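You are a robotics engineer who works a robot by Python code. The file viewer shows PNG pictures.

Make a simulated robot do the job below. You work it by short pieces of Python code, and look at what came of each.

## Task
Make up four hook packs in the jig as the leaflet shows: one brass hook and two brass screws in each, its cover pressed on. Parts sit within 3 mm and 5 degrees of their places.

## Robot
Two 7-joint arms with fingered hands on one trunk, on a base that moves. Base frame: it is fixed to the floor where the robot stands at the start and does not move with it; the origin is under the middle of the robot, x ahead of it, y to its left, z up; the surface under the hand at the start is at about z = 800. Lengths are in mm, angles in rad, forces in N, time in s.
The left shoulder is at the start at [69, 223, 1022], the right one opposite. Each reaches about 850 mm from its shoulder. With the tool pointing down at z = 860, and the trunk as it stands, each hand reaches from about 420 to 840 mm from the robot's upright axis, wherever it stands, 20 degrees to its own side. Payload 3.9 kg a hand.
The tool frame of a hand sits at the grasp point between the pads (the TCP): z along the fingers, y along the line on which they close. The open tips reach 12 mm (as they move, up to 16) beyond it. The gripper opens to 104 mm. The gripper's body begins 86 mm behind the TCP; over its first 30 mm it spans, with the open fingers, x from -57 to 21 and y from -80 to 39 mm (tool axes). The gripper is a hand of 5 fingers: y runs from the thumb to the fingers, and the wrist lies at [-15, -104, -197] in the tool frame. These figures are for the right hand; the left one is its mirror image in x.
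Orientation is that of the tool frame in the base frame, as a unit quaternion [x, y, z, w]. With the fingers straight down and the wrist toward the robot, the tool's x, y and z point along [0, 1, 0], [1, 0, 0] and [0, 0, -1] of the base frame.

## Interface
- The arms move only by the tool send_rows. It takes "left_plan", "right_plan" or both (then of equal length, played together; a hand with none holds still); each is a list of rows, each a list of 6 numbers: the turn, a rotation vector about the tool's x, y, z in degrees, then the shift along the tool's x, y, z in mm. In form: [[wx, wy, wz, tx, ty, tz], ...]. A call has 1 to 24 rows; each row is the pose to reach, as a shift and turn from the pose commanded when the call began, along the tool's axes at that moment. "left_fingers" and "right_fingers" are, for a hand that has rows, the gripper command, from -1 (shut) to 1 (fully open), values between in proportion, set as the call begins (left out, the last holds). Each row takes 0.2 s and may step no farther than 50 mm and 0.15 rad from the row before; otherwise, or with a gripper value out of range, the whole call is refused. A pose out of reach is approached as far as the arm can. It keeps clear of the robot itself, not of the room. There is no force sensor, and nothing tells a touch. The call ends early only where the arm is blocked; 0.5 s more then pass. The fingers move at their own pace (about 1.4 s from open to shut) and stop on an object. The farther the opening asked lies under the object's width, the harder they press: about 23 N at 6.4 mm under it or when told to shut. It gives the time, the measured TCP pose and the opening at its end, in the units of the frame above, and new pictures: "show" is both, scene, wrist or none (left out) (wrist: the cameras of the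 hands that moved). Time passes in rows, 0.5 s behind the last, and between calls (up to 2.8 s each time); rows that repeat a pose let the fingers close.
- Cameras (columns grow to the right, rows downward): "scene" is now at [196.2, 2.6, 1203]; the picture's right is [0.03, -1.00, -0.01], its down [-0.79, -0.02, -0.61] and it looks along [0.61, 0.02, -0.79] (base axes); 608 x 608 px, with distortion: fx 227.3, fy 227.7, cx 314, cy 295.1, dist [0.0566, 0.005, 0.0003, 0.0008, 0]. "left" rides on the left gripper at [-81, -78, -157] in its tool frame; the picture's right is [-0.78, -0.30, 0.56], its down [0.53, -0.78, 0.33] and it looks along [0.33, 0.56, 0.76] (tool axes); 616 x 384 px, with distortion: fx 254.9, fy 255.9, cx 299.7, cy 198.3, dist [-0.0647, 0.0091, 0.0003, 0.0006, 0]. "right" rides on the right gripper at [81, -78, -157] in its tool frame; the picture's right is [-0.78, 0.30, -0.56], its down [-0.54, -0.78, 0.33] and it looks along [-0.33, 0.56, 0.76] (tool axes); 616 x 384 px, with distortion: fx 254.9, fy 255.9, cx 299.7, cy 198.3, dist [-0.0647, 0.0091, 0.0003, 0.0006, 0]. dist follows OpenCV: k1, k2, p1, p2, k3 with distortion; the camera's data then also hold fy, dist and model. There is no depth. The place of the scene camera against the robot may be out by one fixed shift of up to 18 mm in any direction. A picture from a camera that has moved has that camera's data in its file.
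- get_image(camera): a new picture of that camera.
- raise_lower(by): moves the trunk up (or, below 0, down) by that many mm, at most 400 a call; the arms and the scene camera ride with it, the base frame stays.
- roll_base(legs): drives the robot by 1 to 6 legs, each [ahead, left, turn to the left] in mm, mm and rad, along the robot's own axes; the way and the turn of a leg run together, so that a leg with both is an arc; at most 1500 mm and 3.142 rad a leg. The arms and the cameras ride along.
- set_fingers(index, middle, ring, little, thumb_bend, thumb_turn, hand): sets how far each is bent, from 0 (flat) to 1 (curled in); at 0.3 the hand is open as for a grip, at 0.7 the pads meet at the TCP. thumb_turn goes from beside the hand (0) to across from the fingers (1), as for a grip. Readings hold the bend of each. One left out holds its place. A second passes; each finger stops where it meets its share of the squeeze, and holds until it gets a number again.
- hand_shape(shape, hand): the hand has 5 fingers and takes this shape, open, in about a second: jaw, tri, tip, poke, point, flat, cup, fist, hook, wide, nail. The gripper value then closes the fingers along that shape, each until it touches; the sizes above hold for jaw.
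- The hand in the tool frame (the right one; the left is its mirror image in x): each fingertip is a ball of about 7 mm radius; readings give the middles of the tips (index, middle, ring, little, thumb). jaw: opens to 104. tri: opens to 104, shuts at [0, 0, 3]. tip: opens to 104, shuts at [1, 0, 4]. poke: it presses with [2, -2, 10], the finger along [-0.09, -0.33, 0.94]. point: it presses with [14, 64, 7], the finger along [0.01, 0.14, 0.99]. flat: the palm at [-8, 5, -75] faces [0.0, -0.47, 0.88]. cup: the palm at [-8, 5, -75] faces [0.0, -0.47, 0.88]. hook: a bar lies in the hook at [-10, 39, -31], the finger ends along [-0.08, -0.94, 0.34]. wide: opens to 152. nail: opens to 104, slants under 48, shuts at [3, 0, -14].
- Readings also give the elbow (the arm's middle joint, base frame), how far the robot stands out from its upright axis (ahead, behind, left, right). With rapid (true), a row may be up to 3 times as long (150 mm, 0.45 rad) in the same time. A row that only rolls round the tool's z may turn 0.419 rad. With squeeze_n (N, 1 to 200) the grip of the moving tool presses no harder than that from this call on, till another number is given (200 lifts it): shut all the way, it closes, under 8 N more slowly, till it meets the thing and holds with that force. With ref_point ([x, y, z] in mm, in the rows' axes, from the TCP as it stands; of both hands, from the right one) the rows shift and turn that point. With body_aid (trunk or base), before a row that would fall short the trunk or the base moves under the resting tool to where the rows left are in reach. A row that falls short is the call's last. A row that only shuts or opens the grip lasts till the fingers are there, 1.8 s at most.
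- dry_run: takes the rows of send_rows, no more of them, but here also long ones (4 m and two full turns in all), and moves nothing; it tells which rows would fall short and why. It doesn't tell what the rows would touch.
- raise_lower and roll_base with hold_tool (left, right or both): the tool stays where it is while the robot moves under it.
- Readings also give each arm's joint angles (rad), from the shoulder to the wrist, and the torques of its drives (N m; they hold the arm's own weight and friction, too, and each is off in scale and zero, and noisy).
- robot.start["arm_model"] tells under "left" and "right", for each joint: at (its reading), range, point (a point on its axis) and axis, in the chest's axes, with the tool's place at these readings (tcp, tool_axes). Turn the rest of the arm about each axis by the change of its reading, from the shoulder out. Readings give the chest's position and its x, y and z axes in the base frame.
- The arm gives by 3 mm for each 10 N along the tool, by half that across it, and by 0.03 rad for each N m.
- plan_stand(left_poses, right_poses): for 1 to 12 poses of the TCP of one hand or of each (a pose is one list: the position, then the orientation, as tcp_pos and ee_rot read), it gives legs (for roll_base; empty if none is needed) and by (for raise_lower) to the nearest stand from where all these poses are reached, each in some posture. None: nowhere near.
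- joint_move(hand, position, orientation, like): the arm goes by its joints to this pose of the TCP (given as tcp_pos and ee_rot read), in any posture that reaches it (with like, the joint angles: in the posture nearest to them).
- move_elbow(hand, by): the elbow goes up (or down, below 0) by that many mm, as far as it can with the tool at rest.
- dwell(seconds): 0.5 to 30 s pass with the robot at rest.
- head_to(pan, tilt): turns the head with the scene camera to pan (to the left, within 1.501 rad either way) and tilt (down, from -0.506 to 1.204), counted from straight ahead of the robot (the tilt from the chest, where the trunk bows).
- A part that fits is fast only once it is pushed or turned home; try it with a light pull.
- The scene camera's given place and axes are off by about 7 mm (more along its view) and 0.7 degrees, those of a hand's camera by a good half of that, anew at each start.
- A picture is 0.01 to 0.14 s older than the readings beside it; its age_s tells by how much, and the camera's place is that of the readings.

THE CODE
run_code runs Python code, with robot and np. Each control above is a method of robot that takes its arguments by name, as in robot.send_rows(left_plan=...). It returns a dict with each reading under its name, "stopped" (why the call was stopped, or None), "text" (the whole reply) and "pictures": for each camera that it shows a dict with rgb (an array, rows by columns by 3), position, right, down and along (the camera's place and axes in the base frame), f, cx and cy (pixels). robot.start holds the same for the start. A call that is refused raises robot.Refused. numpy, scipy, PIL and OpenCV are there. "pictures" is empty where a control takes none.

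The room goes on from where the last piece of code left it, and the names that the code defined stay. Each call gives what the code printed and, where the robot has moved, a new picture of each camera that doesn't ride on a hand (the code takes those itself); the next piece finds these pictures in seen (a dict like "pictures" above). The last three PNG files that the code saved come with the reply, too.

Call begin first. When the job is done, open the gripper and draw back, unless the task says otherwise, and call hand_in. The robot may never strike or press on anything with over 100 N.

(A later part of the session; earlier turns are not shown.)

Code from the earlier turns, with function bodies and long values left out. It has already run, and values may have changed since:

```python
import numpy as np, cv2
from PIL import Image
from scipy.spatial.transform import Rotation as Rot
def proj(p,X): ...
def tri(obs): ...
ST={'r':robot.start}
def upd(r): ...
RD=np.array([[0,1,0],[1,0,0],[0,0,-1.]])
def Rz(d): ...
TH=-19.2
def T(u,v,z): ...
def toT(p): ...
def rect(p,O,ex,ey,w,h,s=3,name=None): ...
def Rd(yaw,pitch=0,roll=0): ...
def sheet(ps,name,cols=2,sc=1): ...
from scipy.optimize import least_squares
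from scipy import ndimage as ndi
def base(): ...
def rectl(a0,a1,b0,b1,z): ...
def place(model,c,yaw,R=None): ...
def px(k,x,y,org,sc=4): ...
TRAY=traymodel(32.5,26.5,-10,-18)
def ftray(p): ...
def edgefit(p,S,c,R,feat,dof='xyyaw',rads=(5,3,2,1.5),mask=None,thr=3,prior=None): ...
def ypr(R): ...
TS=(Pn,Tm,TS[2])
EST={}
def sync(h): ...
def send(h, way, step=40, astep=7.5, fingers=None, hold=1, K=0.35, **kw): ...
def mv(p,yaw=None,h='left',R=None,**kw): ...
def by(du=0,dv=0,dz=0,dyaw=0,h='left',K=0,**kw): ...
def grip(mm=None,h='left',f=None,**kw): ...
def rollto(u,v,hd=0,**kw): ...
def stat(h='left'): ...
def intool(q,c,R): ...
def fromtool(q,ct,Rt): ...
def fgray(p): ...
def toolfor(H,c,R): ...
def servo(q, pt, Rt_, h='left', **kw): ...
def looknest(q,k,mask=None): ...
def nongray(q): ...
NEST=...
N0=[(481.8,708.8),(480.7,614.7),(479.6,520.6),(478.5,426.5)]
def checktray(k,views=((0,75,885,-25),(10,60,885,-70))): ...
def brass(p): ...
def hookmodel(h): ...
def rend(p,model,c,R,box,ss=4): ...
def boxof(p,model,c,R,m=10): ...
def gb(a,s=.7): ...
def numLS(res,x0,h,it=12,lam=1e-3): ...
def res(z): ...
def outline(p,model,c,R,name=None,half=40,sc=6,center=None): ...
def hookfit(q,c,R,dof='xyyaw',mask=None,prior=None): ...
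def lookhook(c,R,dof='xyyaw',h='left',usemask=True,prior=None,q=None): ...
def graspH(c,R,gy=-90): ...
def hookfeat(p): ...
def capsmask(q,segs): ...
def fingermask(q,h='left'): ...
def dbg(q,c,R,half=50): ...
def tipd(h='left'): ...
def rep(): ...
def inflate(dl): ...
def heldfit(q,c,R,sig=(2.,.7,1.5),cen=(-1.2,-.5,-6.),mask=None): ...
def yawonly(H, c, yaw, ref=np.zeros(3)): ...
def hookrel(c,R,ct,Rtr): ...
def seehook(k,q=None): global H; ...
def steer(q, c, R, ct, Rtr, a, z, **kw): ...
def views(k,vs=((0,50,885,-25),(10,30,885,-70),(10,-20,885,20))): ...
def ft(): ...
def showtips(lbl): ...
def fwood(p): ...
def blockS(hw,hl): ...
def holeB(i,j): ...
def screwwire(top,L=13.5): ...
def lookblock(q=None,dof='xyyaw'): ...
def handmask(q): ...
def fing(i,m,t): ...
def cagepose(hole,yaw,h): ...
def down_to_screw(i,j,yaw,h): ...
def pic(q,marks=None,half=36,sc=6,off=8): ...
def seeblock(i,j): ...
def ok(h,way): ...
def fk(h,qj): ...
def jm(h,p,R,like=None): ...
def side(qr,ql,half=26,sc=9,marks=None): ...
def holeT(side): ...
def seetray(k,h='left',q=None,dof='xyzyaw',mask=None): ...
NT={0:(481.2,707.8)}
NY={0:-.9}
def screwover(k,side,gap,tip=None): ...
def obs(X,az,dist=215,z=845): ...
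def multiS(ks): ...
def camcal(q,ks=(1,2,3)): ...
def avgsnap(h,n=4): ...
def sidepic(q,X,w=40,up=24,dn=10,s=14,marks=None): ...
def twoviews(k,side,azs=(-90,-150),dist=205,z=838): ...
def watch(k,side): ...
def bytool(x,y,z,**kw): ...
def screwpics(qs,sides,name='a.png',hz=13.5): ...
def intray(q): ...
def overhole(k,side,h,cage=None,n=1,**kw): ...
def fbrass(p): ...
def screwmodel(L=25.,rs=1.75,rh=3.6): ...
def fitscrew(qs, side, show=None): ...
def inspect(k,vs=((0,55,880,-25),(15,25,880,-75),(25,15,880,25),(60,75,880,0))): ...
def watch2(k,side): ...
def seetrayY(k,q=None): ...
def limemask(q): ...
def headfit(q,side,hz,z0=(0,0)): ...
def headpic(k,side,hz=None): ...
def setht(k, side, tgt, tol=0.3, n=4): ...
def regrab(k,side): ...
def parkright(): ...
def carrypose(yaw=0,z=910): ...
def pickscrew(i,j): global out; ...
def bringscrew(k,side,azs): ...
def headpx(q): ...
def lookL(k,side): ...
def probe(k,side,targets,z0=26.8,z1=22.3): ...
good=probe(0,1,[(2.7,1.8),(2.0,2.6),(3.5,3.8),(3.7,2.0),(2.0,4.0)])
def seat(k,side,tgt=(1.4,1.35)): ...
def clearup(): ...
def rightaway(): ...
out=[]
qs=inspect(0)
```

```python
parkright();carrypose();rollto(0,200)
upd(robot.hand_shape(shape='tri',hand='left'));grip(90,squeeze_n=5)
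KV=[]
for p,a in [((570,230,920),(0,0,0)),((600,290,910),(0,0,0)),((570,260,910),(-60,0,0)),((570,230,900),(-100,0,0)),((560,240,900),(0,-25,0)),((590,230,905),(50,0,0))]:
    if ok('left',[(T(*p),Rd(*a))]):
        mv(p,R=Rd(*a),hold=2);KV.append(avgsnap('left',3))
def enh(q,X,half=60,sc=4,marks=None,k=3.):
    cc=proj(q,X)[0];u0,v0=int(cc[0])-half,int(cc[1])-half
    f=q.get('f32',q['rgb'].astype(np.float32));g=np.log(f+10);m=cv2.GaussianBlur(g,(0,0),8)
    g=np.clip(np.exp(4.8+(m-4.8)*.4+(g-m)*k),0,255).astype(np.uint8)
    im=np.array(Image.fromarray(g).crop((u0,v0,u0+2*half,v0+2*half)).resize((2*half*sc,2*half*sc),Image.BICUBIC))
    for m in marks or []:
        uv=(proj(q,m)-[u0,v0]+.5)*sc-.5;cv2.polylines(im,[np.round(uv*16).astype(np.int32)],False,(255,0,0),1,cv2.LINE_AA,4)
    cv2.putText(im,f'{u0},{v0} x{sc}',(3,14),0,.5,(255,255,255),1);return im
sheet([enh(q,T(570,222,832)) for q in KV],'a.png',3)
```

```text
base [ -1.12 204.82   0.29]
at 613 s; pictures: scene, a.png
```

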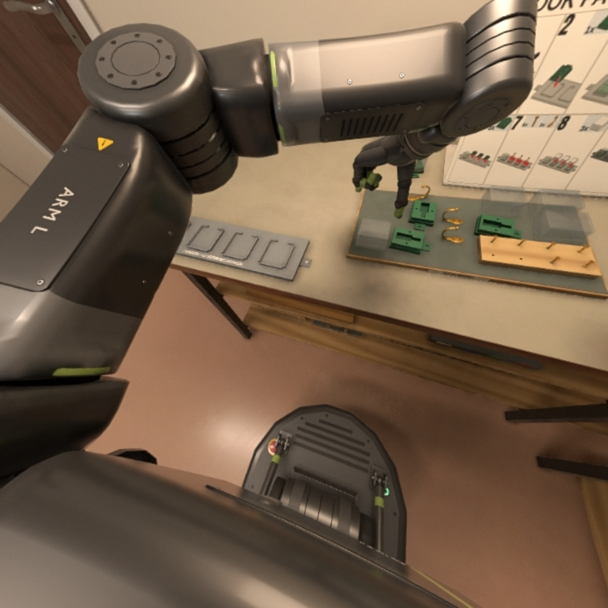

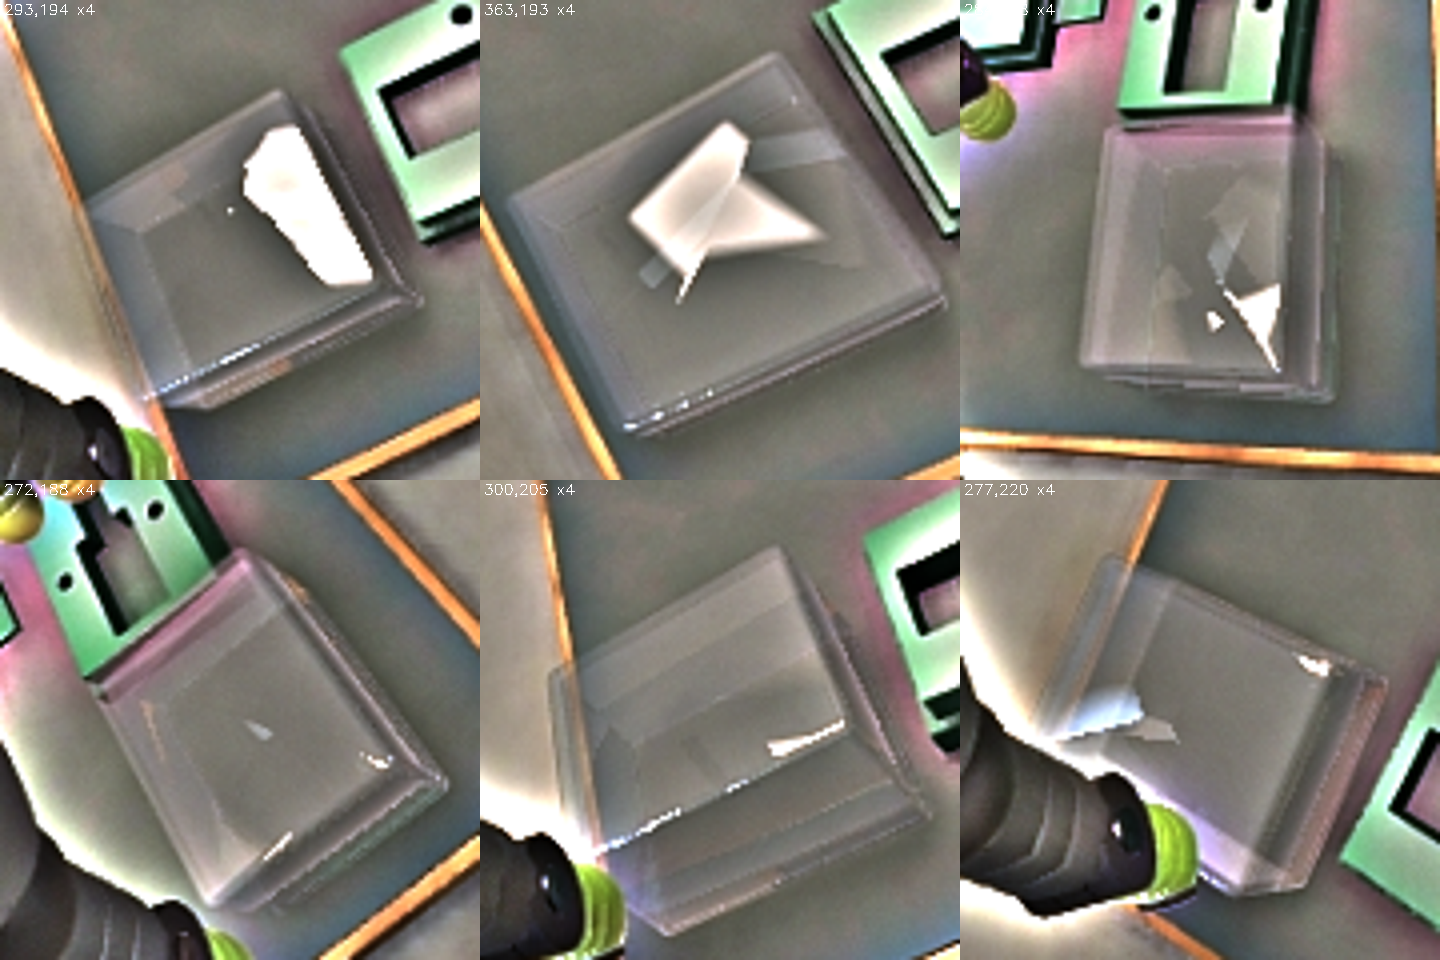

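```python
org=[(proj(q,T(570,222,832))[0]).astype(int)-60 for q in KV]
def kp(k,x,y): return (KV[k],px(0,x-480*(k%3),y-480*(k//3),org[k],4))
for nm,ob in [('top far right',[kp(0,278,89),kp(1,776,52),kp(2,1107,128),kp(3,85,686),kp(4,778,546)]),
 ('top far left',[kp(0,84,208),kp(1,507,200),kp(2,1081,364),kp(3,210,908),kp(4,548,674),kp(5,1112,556)]),
 ('bot near right',[kp(0,423,303),kp(1,947,305),kp(2,1336,158),kp(4,931,817),kp(5,1305,886)]),
 ('bot near left',[kp(0,208,410),kp(2,1333,400),kp(3,449,787),kp(4,667,936)])]:
    X,e=tri(ob);print(nm,toT(X),np.abs(e).max())
def boxwire(L,W,Hh):
    b=rectl(-L,L,-W,W,0);t=rectl(-L,L,-W,W,Hh);return [b,t]+[np.array([b[i],t[i]]) for i in range(4)]
sheet([enh(q,T(570,222,832),marks=place(boxwire(32,26,39),T(567.5,225,810.2),91.2),k=2) for q in KV],'a.png',3)
```

```text
top far right [594.89 192.89 846.33] 0.6
top far left [595.88 255.85 845.18] 2.2
bot near right [543.75 193.01 809.47] 1.4
bot near left [542.64 256.95 810.57] 0.3
at 613 s; pictures: a.png
```

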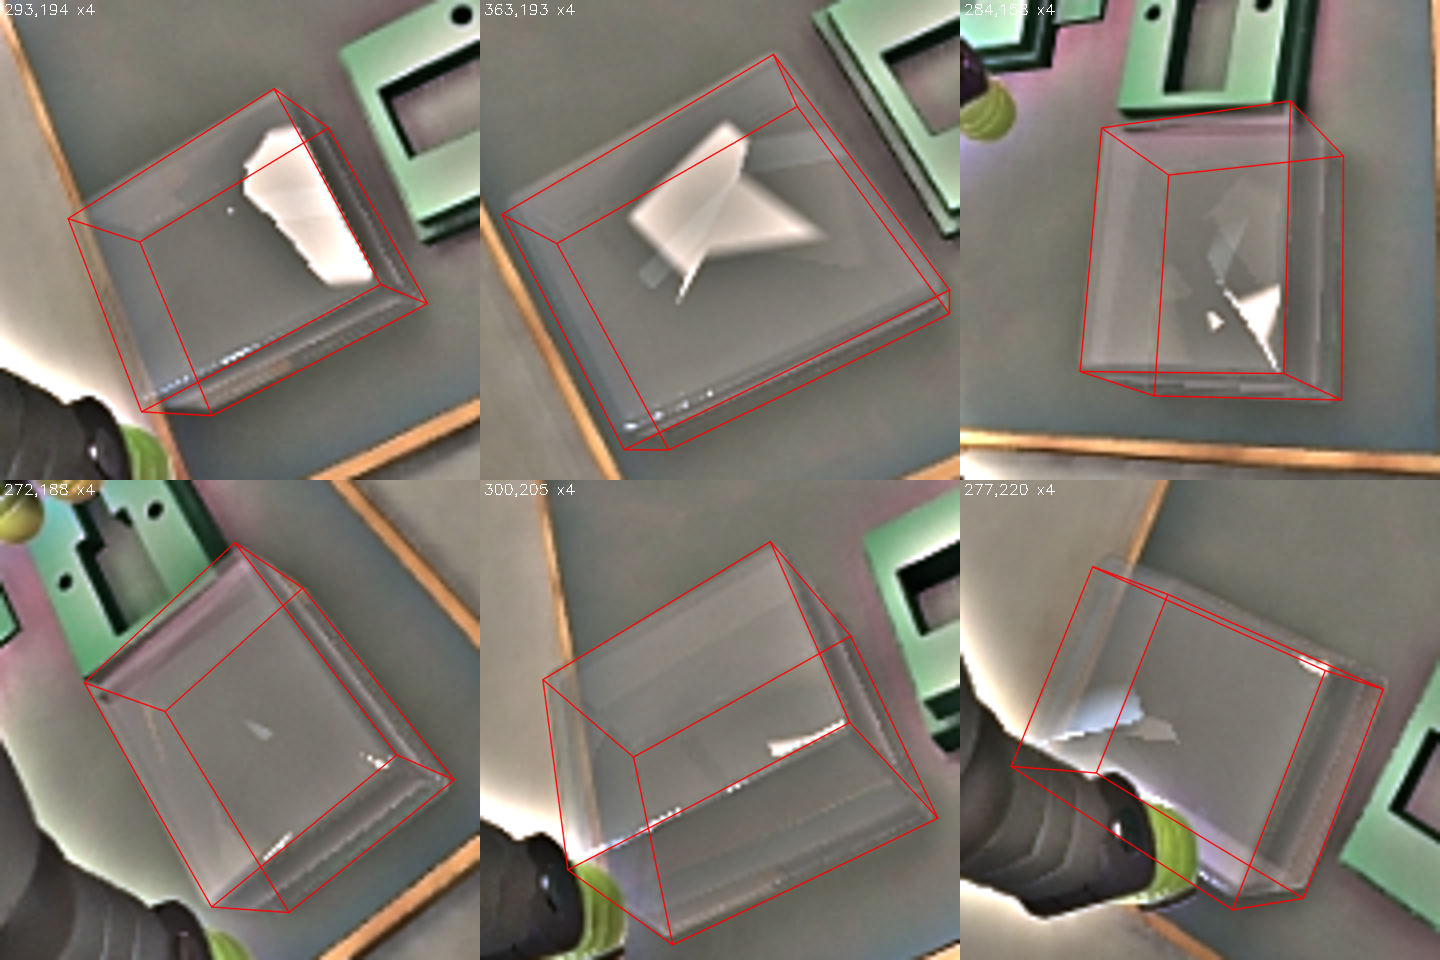

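```python
def realign(q,cs,Rs,ct_,Rt_):
    dR=Rt_@Rs.T;p=dict(q);p['position']=ct_+dR@(q['position']-cs)
    p['right'],p['down'],p['along']=dR@q['right'],dR@q['down'],dR@q['along'];p['tcp']=ct_+dR@(q['tcp']-cs);p['Rt']=dR@q['Rt'];return p
cC,RC=T(577.4,150.1,827.9),Rz(TH-95.1)
KA=[]
for q in KV:
    c,R,st=edgefit(q,TS,cC,RC,ftray(q),dof='xy');c,R,st=edgefit(q,TS,c,R,ftray(q),dof='xyzyaw',rads=(2,1.5));print(toT(c-cC),st);KA.append(realign(q,c,R,cC,RC))
def corners(D): L,W,Hh=D;return np.array([[a*L,b*W,z] for z in (0,Hh) for a,b in ((-1,-1),(1,-1),(1,1),(-1,1))],float)
def silh(q,c,R,D):
    C=corners(D);uv=proj(q,C@R.T+c).astype(np.float32);idx=cv2.convexHull(uv,returnPoints=False).ravel();E=[]
    for i,j in zip(idx,np.roll(idx,-1)):
        n=max(2,int(np.linalg.norm(uv[i]-uv[j])/2.5))
        for t in np.linspace(.12,.88,n): E.append((i,j,t))
    E=np.array(E);return E[:,0].astype(int),E[:,1].astype(int),E[:,2],uv.mean(0)
def boxpts(c,R,D,E): C=corners(D)@R.T+c;return C[E[0]]*(1-E[2])[:,None]+C[E[1]]*E[2][:,None]
def boxmeas(q,c,R,D,rad,mask=None):
    E=silh(q,c,R,D);uv=proj(q,boxpts(c,R,D,E));E2=(E[0],E[1],E[2]+.01)
    tg=proj(q,boxpts(c,R,D,E2))-uv;tg/=np.linalg.norm(tg,axis=1)[:,None];n=np.c_[-tg[:,1],tg[:,0]];n*=np.sign(((uv-E[3])*n).sum(1))[:,None]
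    f=q.get('f32',q['rgb'].astype(np.float32));F=np.log(cv2.GaussianBlur(f[...,2]*.6+f[...,1]*.2+f[...,0]*.2,(0,0),.6)+5)
    ss=np.arange(-rad-.5,rad+.51,.25);val=0
    for tt in (-2,-1,0,1,2):
        pts=uv[:,None]+ss[None,:,None]*n[:,None]+tt*tg[:,None];val=val+ndi.map_coordinates(F,[pts[...,1],pts[...,0]],order=3,mode='nearest')/5
    g=np.abs(val[:,4:]-val[:,:-4]);sm=ss[2:-2];gc=np.minimum(g,.06)+.05*g
    k=(gc*np.exp(-.5*(sm/(rad*.9))**2)).argmax(1);I=np.arange(len(k))
    for _ in range(5):
        kk=np.clip(k,1,len(sm)-2);k=kk+np.stack([g[I,kk-1],g[I,kk],g[I,kk+1]],1).argmax(1)-1
    okk=(k>0)&(k<len(sm)-1)&(g[I,k]>.012)&(uv[:,0]>3)&(uv[:,0]<612)&(uv[:,1]>3)&(uv[:,1]<380)
    if mask is not None: ui=np.clip(np.round(uv).astype(int),0,[615,383]);okk&=~mask[ui[:,1],ui[:,0]]
    return (E[0][okk],E[1][okk],E[2][okk]),(uv+sm[k][:,None]*n)[okk],n[okk]
def boxfit(qs,c,R,D,dof='xyyaw',rads=(4,3,2,1.5),masks=None,dims=False,prior=None):
    D=np.array(D,float);c0,R0_=c.copy(),R.copy();nz={'xy':2,'xyyaw':3,'xyzyaw':4,'6':6}[dof];z=np.zeros(nz+(3 if dims else 0))
    def ap(z):
        D2=D+z[nz:] if dims else D
        if dof=='xy': return c0+[z[0],z[1],0],R0_,D2
        if dof=='xyyaw': return c0+[z[0],z[1],0],Rz(z[2])@R0_,D2
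        if dof=='xyzyaw': return c0+z[:3],Rz(z[3])@R0_,D2
        dR=Rot.from_rotvec(z[3:6],degrees=True).as_matrix();piv=c0+R0_@[0,0,25];return piv+z[:3]+dR@(c0-piv),dR@R0_,D2
    for rad in rads:
        M=[boxmeas(q,*ap(z),rad,None if masks is None else masks[i]) for i,q in enumerate(qs)]
        def res(z):
            a=ap(z);r=np.concatenate([((proj(q,boxpts(*a,E))-t)*n).sum(1) for q,(E,t,n) in zip(qs,M)])
            return r if prior is None else np.r_[r,z[:nz]*np.array(prior)]
        s_=least_squares(res,z,loss='cauchy',f_scale=max(.3,rad*.2));z=s_.x
    return (*ap(z),(len(s_.fun),int((np.abs(s_.fun)<.5).sum())))
def limem(q):
    im=q.get('f32',q['rgb'].astype(np.float32))+1
    m=ndi.binary_opening(((im[...,1]/im[...,0]>.88)&(im[...,1]/im[...,0]<1.28)&(im[...,2]/im[...,1]<.5))|(im.max(2)<55)&(im[...,1]<im[...,0]*1.05));return ndi.binary_dilation(m,iterations=3)
cK,RK,DK,st=boxfit(KA,T(569.2,224.7,810.1),Rz(TH+90),(32,26,36.5),dims=True,masks=[limem(q) for q in KA]);print(toT(cK),ypr(RK),DK,st)
for q in KA:
    c,R,_,st=boxfit([q],cK+T(1,-1,0),RK,DK,masks=[limem(q)]);print(toT(c-cK),ypr(R)[0].round(2),st)
sheet([enh(q,T(570,222,832),marks=place(boxwire(*DK),cK,0,RK),k=2) for q in KA],'a.png',3)
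```

```text
[-0.2   0.26  0.12] (194, 171, 0.08)
[ 0.81 -0.08 -0.71] (194, 184, 0.09)
[-0.31  0.28 -0.86] (193, 193, 0.07)
[-0.47  0.53 -0.86] (175, 172, 0.05)
[-1.08  0.27  0.25] (194, 191, 0.09)
[2.07 0.59 0.21] (194, 173, 0.13)
[569.2  224.37 810.1 ] [89.59 -0.    0.  ] [32.28 25.61 38.24] (541, 390)
[0.   3.09 0.  ] 89.47 (87, 61)
[-0.03 -0.02  0.  ] 89.58 (121, 109)
[ 0.1  -2.02  0.  ] 89.41 (92, 67)
[ 0.21 -0.19  0.  ] 89.35 (79, 55)
[0.31 0.26 0.  ] 90.93 (94, 65)
[0.22 0.07 0.  ] 89.51 (75, 62)
at 613 s; pictures: a.png
```

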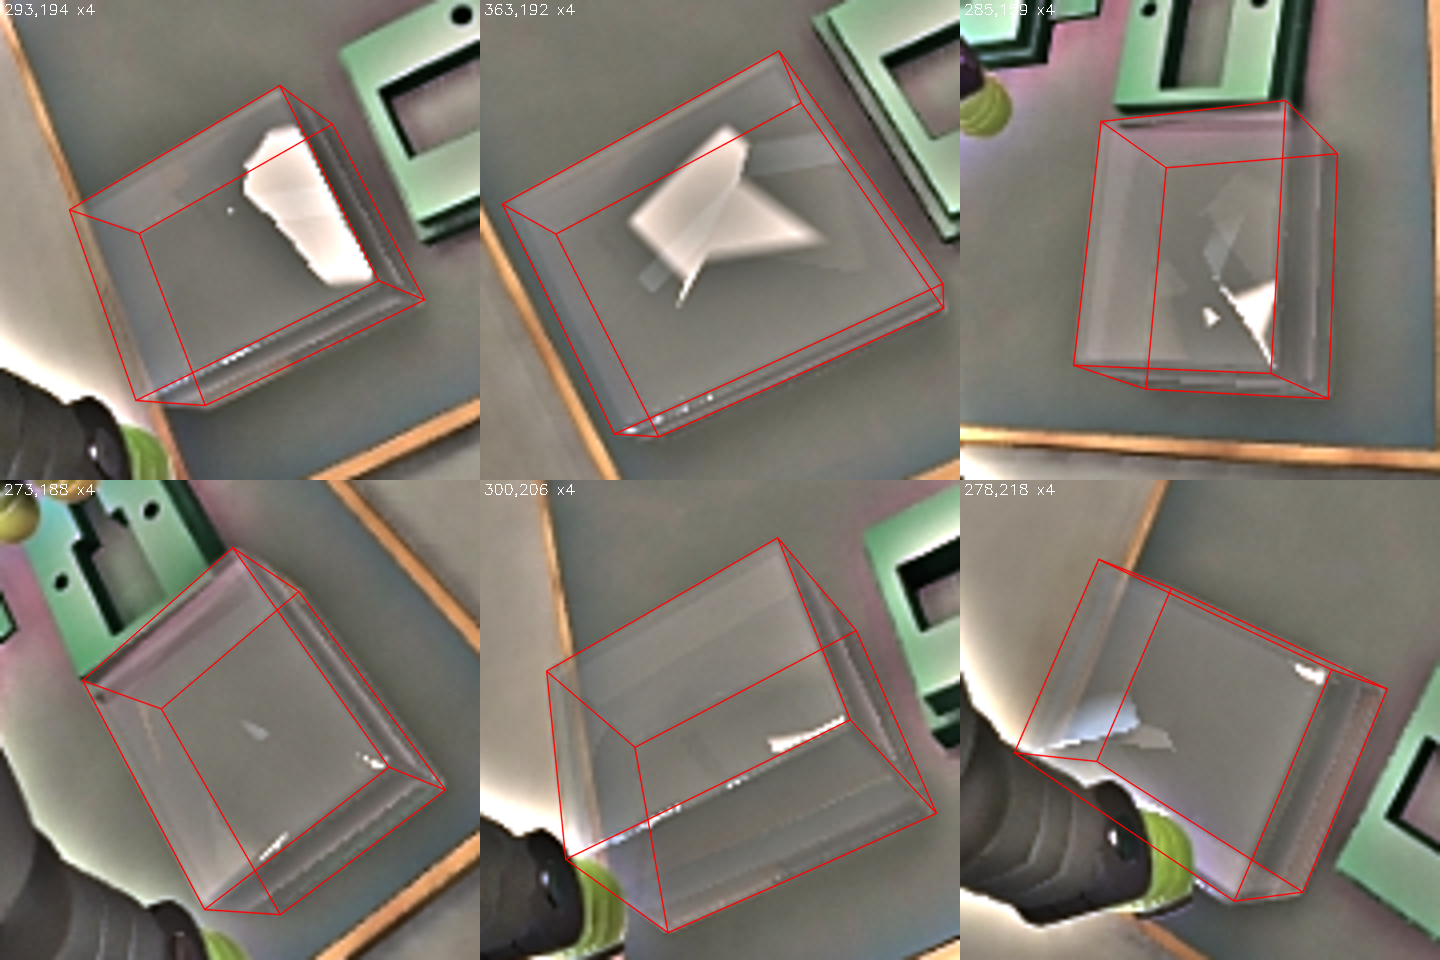

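```python
DK=np.array([32.25,25.7,38.2])
def graspK(c,R,gy=-90,down=12):
    Rt=R@Rz(gy)@RD
    return c+R@[0,0,DK[2]-down+3.6]+Rt@[0,.8,0],Rt
def align_to_tray(q,c0,R0_):
    m=handmask(q)
    c,R,st=edgefit(q,TS,c0,R0_,ftray(q),dof='xy',mask=m);c,R,st=edgefit(q,TS,c,R,ftray(q),dof='xyzyaw',rads=(2,1.5),mask=m);print('ref tray',toT(c-c0),st)
    return realign(q,c,R,c0,R0_)
pt,Rt_=graspK(cK,RK)
send('left',[(pt+[0,0,65],Rt_)],fingers=68/52-1);send('left',[(pt+[0,0,30],Rt_)],step=15,hold=2)
for h in (8,0):
    q=align_to_tray(avgsnap('left',2),cC,RC);servo(q,pt+[0,0,h],Rt_,step=8,hold=2)
q=align_to_tray(avgsnap('left',3),cC,RC);HK_=intool(q,cK,RK);print(HK_[0]);out=[enh(q,cK+[0,0,20],70,4,place(boxwire(*DK),cK,0,RK),2)]
grip(f=-1,squeeze_n=6);by(hold=3);stat()
q=avgsnap('left',3);out.append(enh(q,fromtool(q,*HK_)[0]+[0,0,20],70,4,place(boxwire(*DK),*[fromtool(q,*HK_)[0],0,fromtool(q,*HK_)[1]]),2))
by(dz=10,step=4);stat();by(dz=30,step=10);stat()
mv((600,350,880),step=20,hold=2);stat()
def seecover(H0,n=3,dof='6'):
    q=avgsnap('left',n);c,R=fromtool(q,*H0)
    c,R,_,st=boxfit([q],c,R,DK,dof=dof,rads=(3,2,1.5),masks=[limem(q)|handmask(q)],prior=[.1,.1,.3,.05,.05,.05] if dof=='6' else None)
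    Hn=intool(q,c,R);print('cover',toT(c),ypr(R),st,'in tool',Hn[0]);return q,c,R,Hn
q,c,R,Hn=seecover(HK_);out.append(enh(q,c+[0,0,20],70,4,place(boxwire(*DK),c,0,R),2));out.append(enh(q,c+[0,0,20],70,4,None,2))
sheet(out,'a.png',2)
```

```text
ref tray [ 0.7   0.74 -1.35] (194, 186, 0.07)
ref tray [-0.4  -0.54 -0.27] (194, 187, 0.06)
ref tray [-0.71 -1.09 -1.3 ] (194, 187, 0.06)
[-0.34 -0.36 28.25]
cmd [570.01 224.9  838.81] err [-0.43 -0.18 -0.31] [0.15 0.3  0.03] w 49.5 tips [[-8.9, 30.3, 3.6], [8.7, 31.6, 4.3], [-0.1, -33.1, 2.9]]
cmd [570.01 224.9  848.81] err [-0.06  0.26 -0.01] [0.15 0.3  0.03] w 49.5 tips [[-8.9, 30.3, 3.6], [8.7, 31.6, 4.3], [-0.1, -33.1, 2.9]]
cmd [570.01 224.9  878.81] err [ 0.42 -0.2  -0.51] [0.15 0.3  0.03] w 49.5 tips [[-8.9, 30.3, 3.6], [8.7, 31.6, 4.3], [-0.1, -33.1, 2.9]]
cmd [600.46 349.82 879.83] err [ 1.31 -0.51 -0.5 ] [0.15 0.3  0.03] w 49.5 tips [[-8.9, 30.3, 3.6], [8.7, 31.6, 4.3], [0.1, -32.7, 3.0]]
cover [598.17 348.54 855.24] [89.67 -1.    0.24] (65, 64) in tool [-1.14 -2.53 24.22]
at 625 s; pictures: scene, a.png
```

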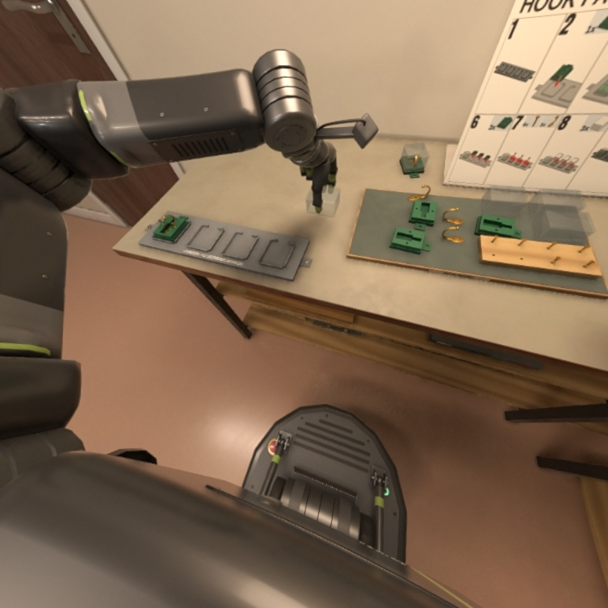

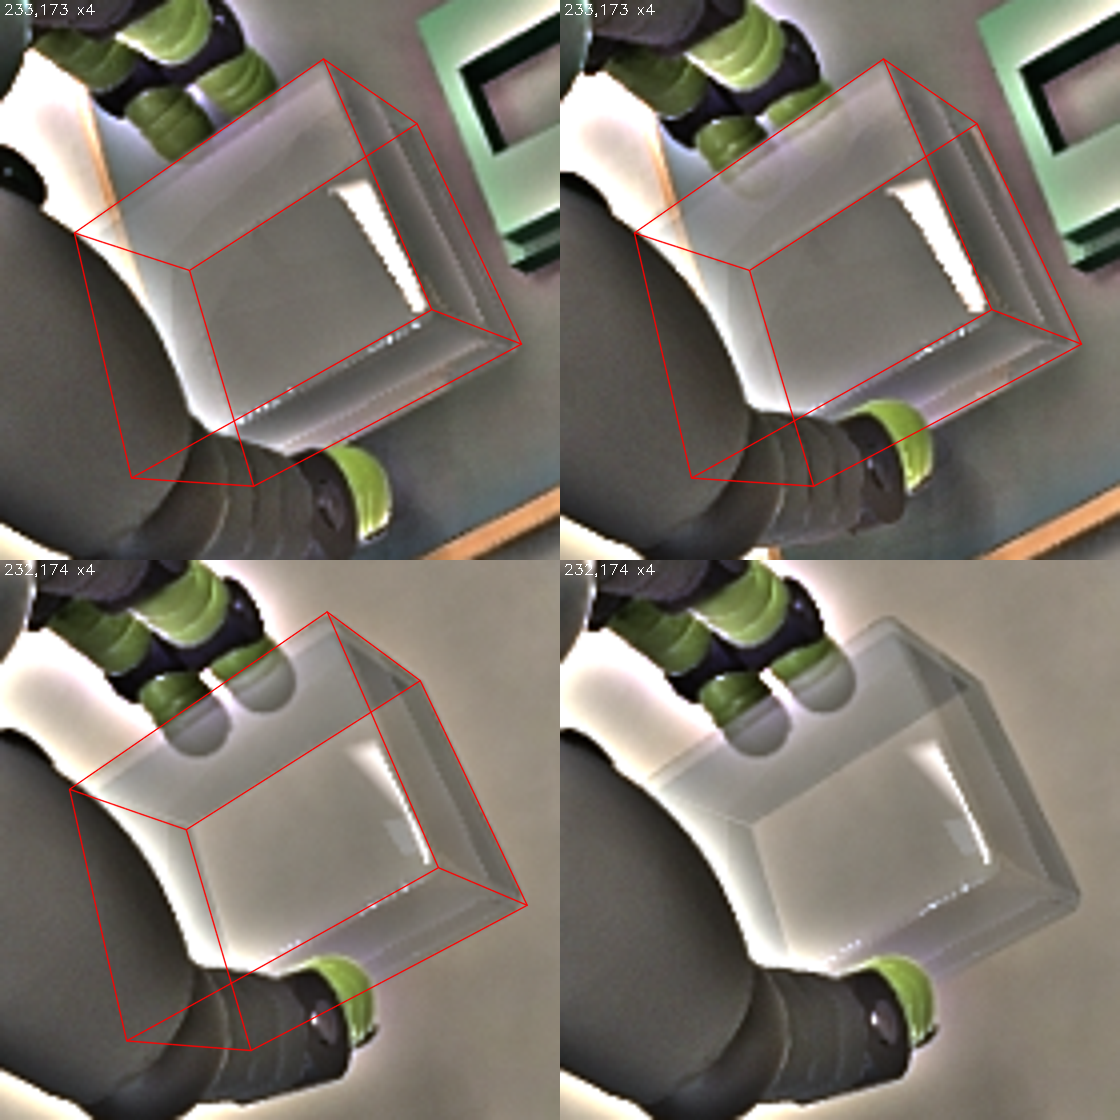

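```python
c,R=fromtool(q,*HK_)
c2,R2,D2,st=boxfit([q],c,R,DK,dof='6',rads=(3,2,1.5),masks=[limem(q)|handmask(q)],prior=[.1,.1,5,.05,.05,.05],dims=True);print(intool(q,c2,R2)[0],ypr(R2),D2,st)
# orthographic views of the bottom rim plane, in the cover's frame
def planeview(q,c,R,z,L=42,W=34,s=9,k=3):
    f=q.get('f32',q['rgb'].astype(np.float32));g=np.log(f+10);m=cv2.GaussianBlur(g,(0,0),8);q2=dict(q);q2['rgb']=np.clip(np.exp(4.9+(m-4.9)*.4+(g-m)*k),0,255).astype(np.uint8)
    im=rect(q2,c+R@[L,W,z],-R[:,0],-R[:,1],2*L,2*W,s)
    ov=im.copy();cv2.rectangle(ov,(int((L-32.5)*s),int((W-26.5)*s)),(int((L+32.5)*s),int((W+26.5)*s)),(255,0,0),1)
    return cv2.addWeighted(im,.5,ov,.5,0)
sheet([planeview(q,c,R,0),planeview(q,c,R,38.2)],'a.png',2)
```

```text
[ 0.15 -0.8  28.25] [89.73 -1.16  0.06] [32.4  26.23 39.28] (64, 64)
at 625 s; pictures: a.png
```

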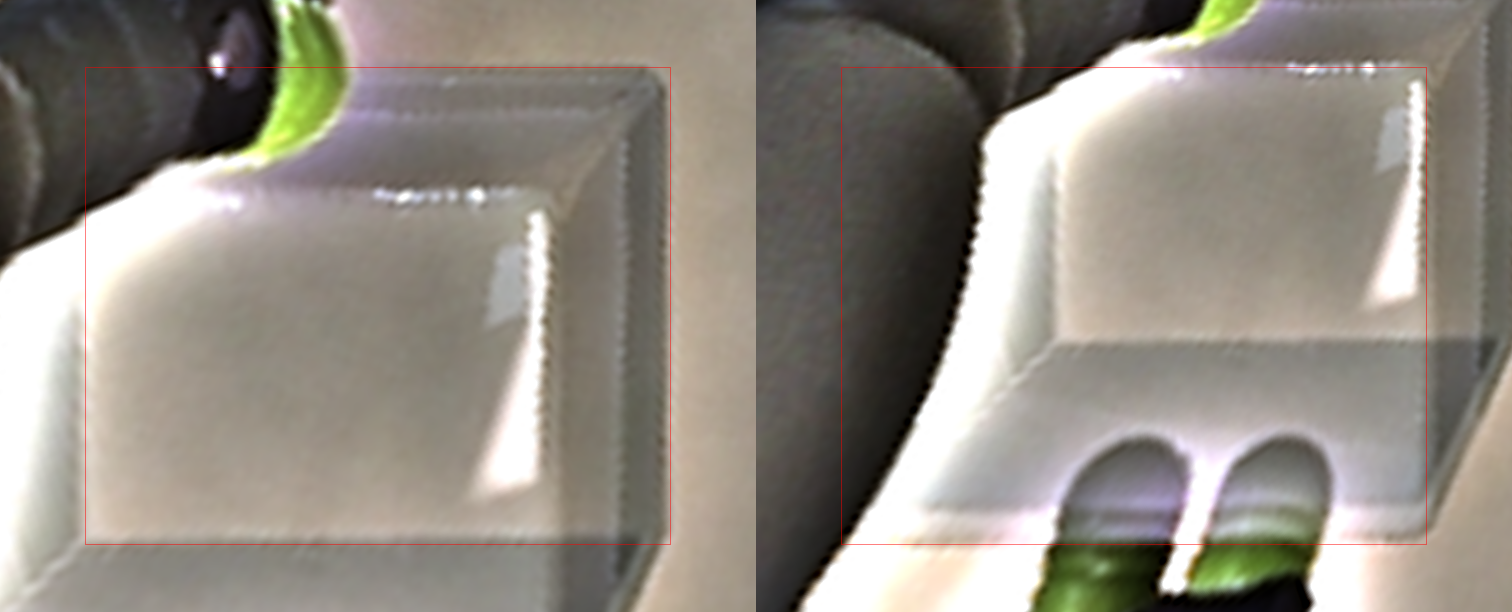

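```python
DK=np.array([32.3,26.1,38.5])
HK_=(np.array([-.1,-.7,28.25]),HK_[1])
mv((540,400,912),-45,step=25)
rollto(-20,380)
def coverpose(ct,Rtr,z,H0):
    # rim at height z over the tray top; the cover is the same turned by 180 degrees
    return toolfor(H0,ct+[0,0,z],Rtr)
def trayunder(k):
    q=avgsnap('left',3);m=ndi.binary_dilation((hookfeat(q)>.5)|handmask(q),iterations=1)
    ct,Rtr,st=edgefit(q,TS,T(*NT[k],826),Rz(TH+NY[k]),ftray(q),mask=m,rads=(4,3,2,1.5),dof='xy',thr=1.2)
    ct,Rtr,st=edgefit(q,TS,ct,Rtr,ftray(q),mask=m,rads=(2,1.5),dof='xyzyaw',thr=1.2);q['ct'],q['Rtr']=ct,Rtr
    c,R=fromtool(q,*HK_);print('tray',toT(ct),ypr(Rtr)[0].round(2),st,'| cover-tray',(c-ct)@Rtr,ypr(R)-ypr(Rtr));return q
def coverpic(q,wire=True):
    c,R=fromtool(q,*HK_);return enh(q,q['tcp']+[0,0,-15],75,4,(place(TRAY[:2],q['ct'],0,q['Rtr'])+place(boxwire(*DK)[:1],c,0,R)) if wire else None,1.5)
def covertopack(k):
    global out
    pt,Rt_=coverpose(T(*NT[k],826),Rz(TH+NY[k]),36,HK_)
    assert ok('left',[(pt+[0,0,20],Rt_),(pt-[0,0,50],Rt_)])
    send('left',[(pt+[0,0,20],Rt_)],step=25,astep=6);send('left',[(pt,Rt_)],step=10,hold=2);out=[]
    q=trayunder(k);out.append(coverpic(q))
    for z in (32,15,4,3):
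        servo(q,*coverpose(q['ct'],q['Rtr'],z,HK_),step=5,hold=2);q=trayunder(k)
        if z in (15,3): out.append(coverpic(q))
    out.append(coverpic(q,False));sheet(out,'a.png',2);return q
NT[0]=(481.4,707.5);NY[0]=-.75
q=covertopack(0);stat()
```

```text
base [-14.55 383.87  -0.17]
tray [481.06 708.43 825.88] -0.83 (129, 124, 0.06) | cover-tray [ 0.82 -0.04 35.18] [ 0.08  0.05 -0.02]
tray [482.25 708.76 825.37] -0.73 (129, 125, 0.07) | cover-tray [-0.32  0.15 32.37] [0.01 0.04 0.01]
tray [480.82 708.83 826.13] -0.77 (119, 115, 0.05) | cover-tray [ 0.97 -0.2  13.85] [0.05 0.19 0.04]
tray [480.03 709.32 828.75] -0.94 (108, 105, 0.06) | cover-tray [ 1.64 -1.58  1.48] [ 0.23 -0.44 -0.29]
tray [477.37 713.35 833.41] -1.72 (88, 84, 0.08) | cover-tray [ 2.32 -1.9  -0.58] [ 0.49  0.15 -0.03]
cmd [478.92 708.76 860.96] err [-0.    0.39  0.44] [-0.31 -0.03 -0.01] w 49.2 tips [[-8.9, 30.3, 3.6], [8.7, 31.6, 4.3], [0.1, -32.7, 3.0]]
at 635 s; pictures: scene, a.png
```

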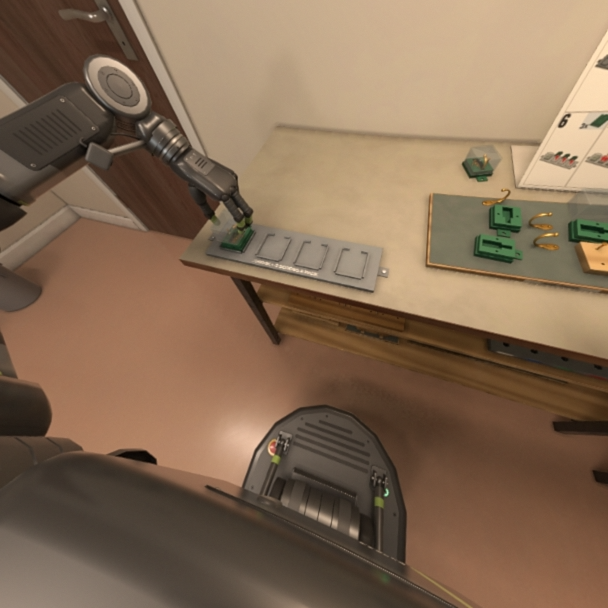

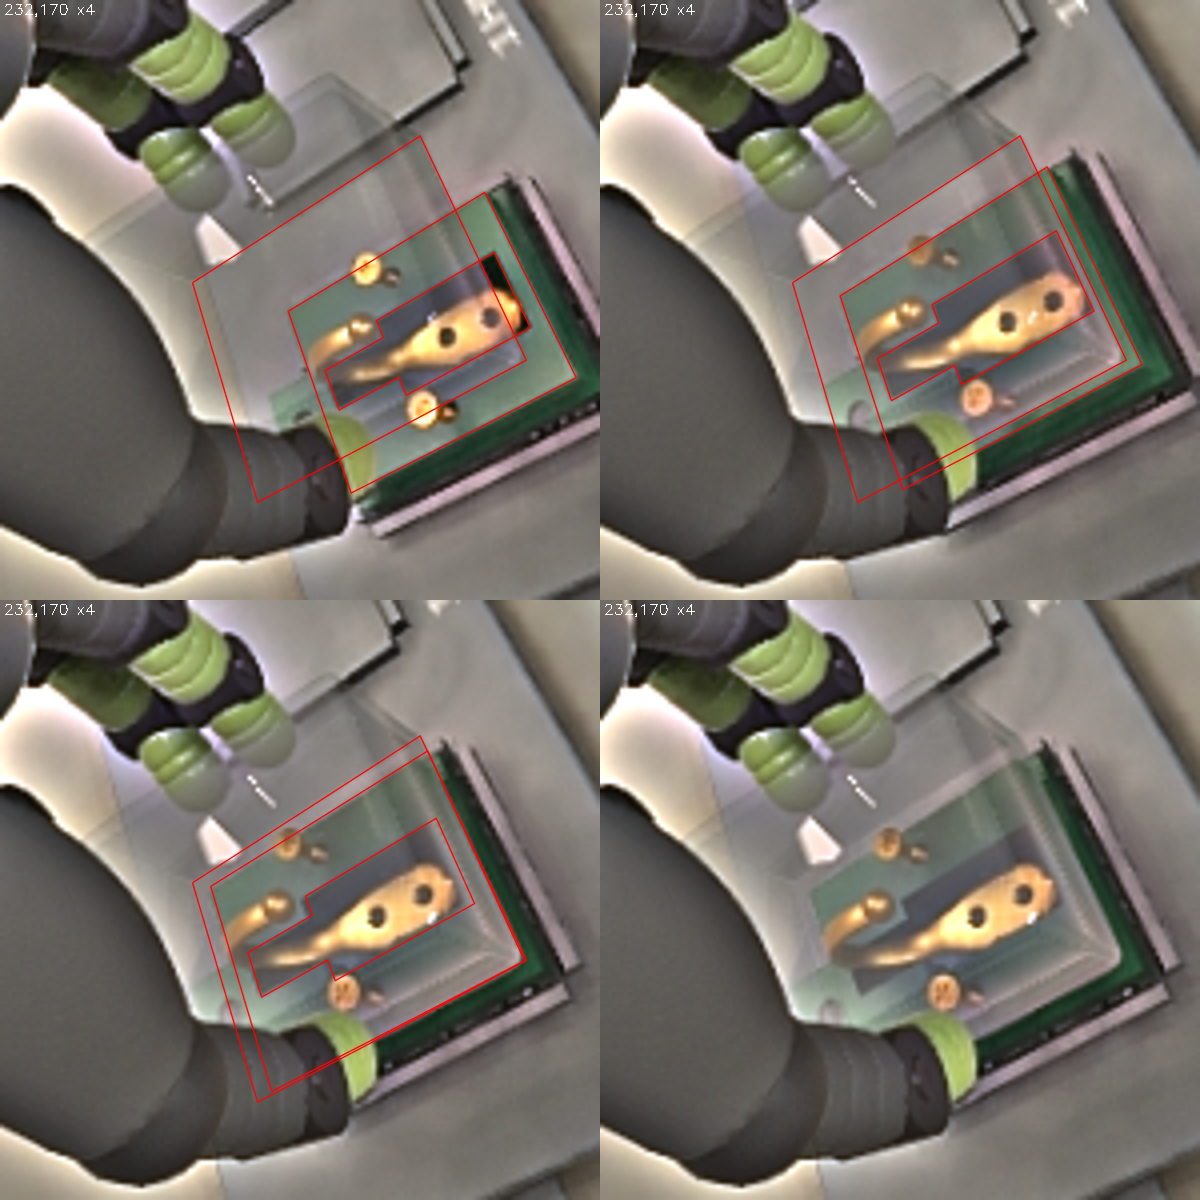

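```python
def packmodel(k,qs,empty):
    # jig pose in the tray's frame from clear views, then tray + ridges as one model
    ks=sorted(set([k]+list(empty)));S=multiS([kk-k for kk in ks]);rel_=[]
    for q in qs:
        m=nongray(q)|q['hm']
        c,R,st=edgefit(q,S,q['ct']+[0,0,-13],q['Rtr'],fgray(q),rads=(3,2,1.5),thr=4,mask=m)
        rel_.append(np.r_[(c-q['ct'])@q['Rtr'],ypr(R)[0]-ypr(q['Rtr'])[0]])
    print('nest in tray frame',np.array(rel_).round(2).tolist());r_=np.median(rel_,0)
    Pn=S[0]@Rz(r_[3]).T+r_[:3];Tn=S[1]@Rz(r_[3]).T
    keep=~((TS[0][:,0]<-29)|(TS[0][:,1]>23));keep[-24:]=False
    return (np.r_[TS[0][keep],Pn],np.r_[TS[1][keep],Tn],np.r_[TS[2][keep],S[2]]),r_
PM={};PM[0],_=packmodel(0,qs,[1])
def trayunder(k,cover=True):
    q=avgsnap('left',3);m=ndi.binary_dilation((hookfeat(q)>.5)|handmask(q),iterations=1)
    ct,Rtr,st=edgefit(q,PM[k],T(*NT[k],826),Rz(TH+NY[k]),ftray(q),mask=m,rads=(3,2,1.5),dof='xy',thr=1.2)
    ct,Rtr,st=edgefit(q,PM[k],ct,Rtr,ftray(q),mask=m,rads=(2,1.5,1.5),dof='xyzyaw',thr=1.2);q['ct'],q['Rtr']=ct,Rtr
    c,R=fromtool(q,*HK_);print('tray',toT(ct),ypr(Rtr)[0].round(2),st,'| cover-tray',(c-ct)@Rtr,ypr(R)-ypr(Rtr));return q
q=trayunder(0)
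for z in (3,):
    servo(q,*coverpose(q['ct'],q['Rtr'],z,HK_),step=3,hold=2);q=trayunder(0)
c,R=fromtool(q,*HK_)
sheet([enh(q,q['tcp']+[0,0,-15],75,4,[(PM[0][0][i:i+1].repeat(2,0)+[[0,0,0],[.3,0,0]])@q['Rtr'].T+q['ct'] for i in range(len(PM[0][0]))],1.5),planeview(q,c,R,0,s=600/84,k=2)[:0].sum()*0+coverpic(q)],'a.png',2)
Image.fromarray(planeview(q,c,R,0,k=2)).save('b.png')
```

```text
nest in tray frame [[0.65, 2.26, -13.0, -0.22], [0.17, -0.31, -13.0, 0.01], [-0.51, 2.09, -13.0, -0.13], [-0.55, 0.66, -13.0, 0.03]]
tray [482.26 708.43 826.48] -0.65 (299, 288, 0.06) | cover-tray [-2.66  2.92  6.35] [-0.57  0.15 -0.03]
tray [481.52 707.47 826.29] -0.76 (307, 292, 0.06) | cover-tray [-0.37 -0.13  2.62] [ 0.18 -0.33  0.2 ]
Traceback (most recent call last):
  File "code89", line 23, in <module>
    sheet([enh(q,q['tcp']+[0,0,-15],75,4,[(PM[0][0][i:i+1].repeat(2,0)+[[0,0,0],[.3,0,0]])@q['Rtr'].T+q['ct'] for i in range(len(PM[0][0]))],1.5),planeview(q,c,R,0,s=600/84,k=2)[:0].sum()*0+coverpic(q)],'a.png',2)
    ~~~~~^^^^^^^^^^^^^^^^^^^^^^^^^^^^^^^^^^^^^^^^^^^^^^^^^^^^^^^^^^^^^^^^^^^^^^^^^^^^^^^^^^^^^^^^^^^^^^^^^^^^^^^^^^^^^^^^^^^^^^^^^^^^^^^^^^^^^^^^^^^^^^^^^^^^^^^^^^^^^^^^^^^^^^^^^^^^^^^^^^^^^^^^^^^^^^^^^^^^^^^^^^^^
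  File "code10", line 12, in sheet
    save(im,name,sc=sc)
    ~~~~^^^^^^^^^^^^^^^
  File "code1", line 9, in save
    im=Image.fromarray(p['rgb'] if isinstance(p,dict) else p)
TypeError: Cannot handle this data type: (1, 1, 3), <u8
at 636 s; pictures: scene
```

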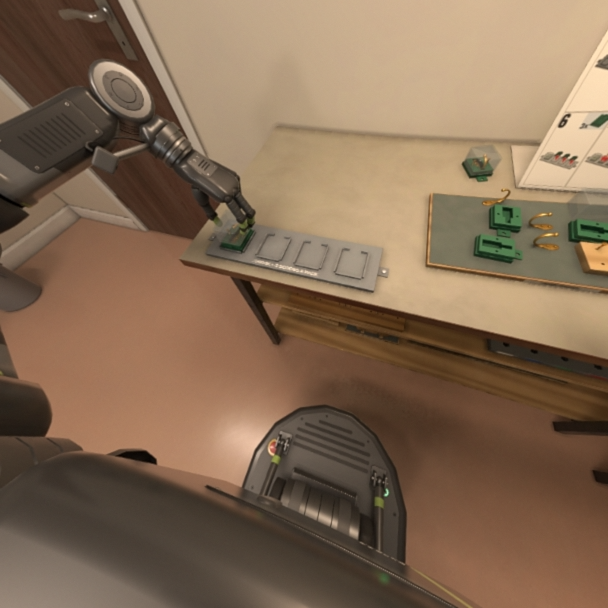

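```python
def packmodel(k,qs,empty,show=None):
    ks=sorted(set([k]+list(empty)));S=multiS([kk-k for kk in ks]);rel_=[]
    for q in qs:
        m=nongray(q)|q['hm']
        c,R,st=edgefit(q,S,T(*N0[k],813)+T(.7,.8,0),Rz(TH-.72),fgray(q),rads=(4,3,2),thr=4,mask=m,dof='xy')
        c,R,st=edgefit(q,S,c,R,fgray(q),rads=(2,1.5,1.5),thr=4,mask=m,dof='xyzyaw')
        m=ndi.binary_dilation((hookfeat(q)>.5)|q['hm'],iterations=1)
        ct,Rtr,st2=edgefit(q,TS,c+[0,0,13],R,ftray(q),mask=m,rads=(2,1.5,1.5),dof='xyyaw',thr=2)
        rel_.append(np.r_[(c-ct)@Rtr,ypr(R)[0]-ypr(Rtr)[0]]);print(toT(c),st,st2,rel_[-1])
        if show is not None: show.append(enh(q,ct,75,4,place(TRAY[:2],ct,0,Rtr)+sum([place([n+[0,-94.1*(kk-k),0] for n in NEST],c,0,R) for kk in ks],[]),1.))
    r_=np.median(rel_,0)
    Pn=S[0]@Rz(r_[3]).T+r_[:3];Tn=S[1]@Rz(r_[3]).T
    keep=~((TS[0][:,0]<-29)|(TS[0][:,1]>23));keep[-24:]=False
    return (np.r_[TS[0][keep],Pn],np.r_[TS[1][keep],Tn],np.r_[TS[2][keep],S[2]]),r_
N0=[(481.3,707.7),(480.1,613.6),(478.9,519.5),(477.7,425.4)]
out=[];PM[0],_=packmodel(0,qs,[1],out);sheet(out,'a.png',2)
q=trayunder(0);c,R=fromtool(q,*HK_);sheet([coverpic(q),coverpic(q,False)],'b.png',2)
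Image.fromarray(planeview(q,c,R,0,k=2)).save('c.png')
```

```text
[482.36 707.69 813.75] (316, 315, 0.06) (160, 129, 0.16) [  0.4    0.59 -13.    -0.05]
[480.66 708.16 812.63] (285, 281, 0.1) (132, 126, 0.12) [  0.26  -0.07 -13.     0.02]
[482.92 708.71 813.77] (314, 313, 0.1) (136, 126, 0.13) [ -0.55   1.83 -13.    -0.06]
[481.8  708.57 812.97] (312, 311, 0.09) (159, 148, 0.11) [ -0.54   0.76 -13.     0.02]
tray [481.49 708.22 826.3 ] -0.81 (343, 321, 0.07) | cover-tray [-0.33 -0.87  2.61] [ 0.22 -0.33  0.2 ]
at 636 s; pictures: a.png, b.png, c.png
```

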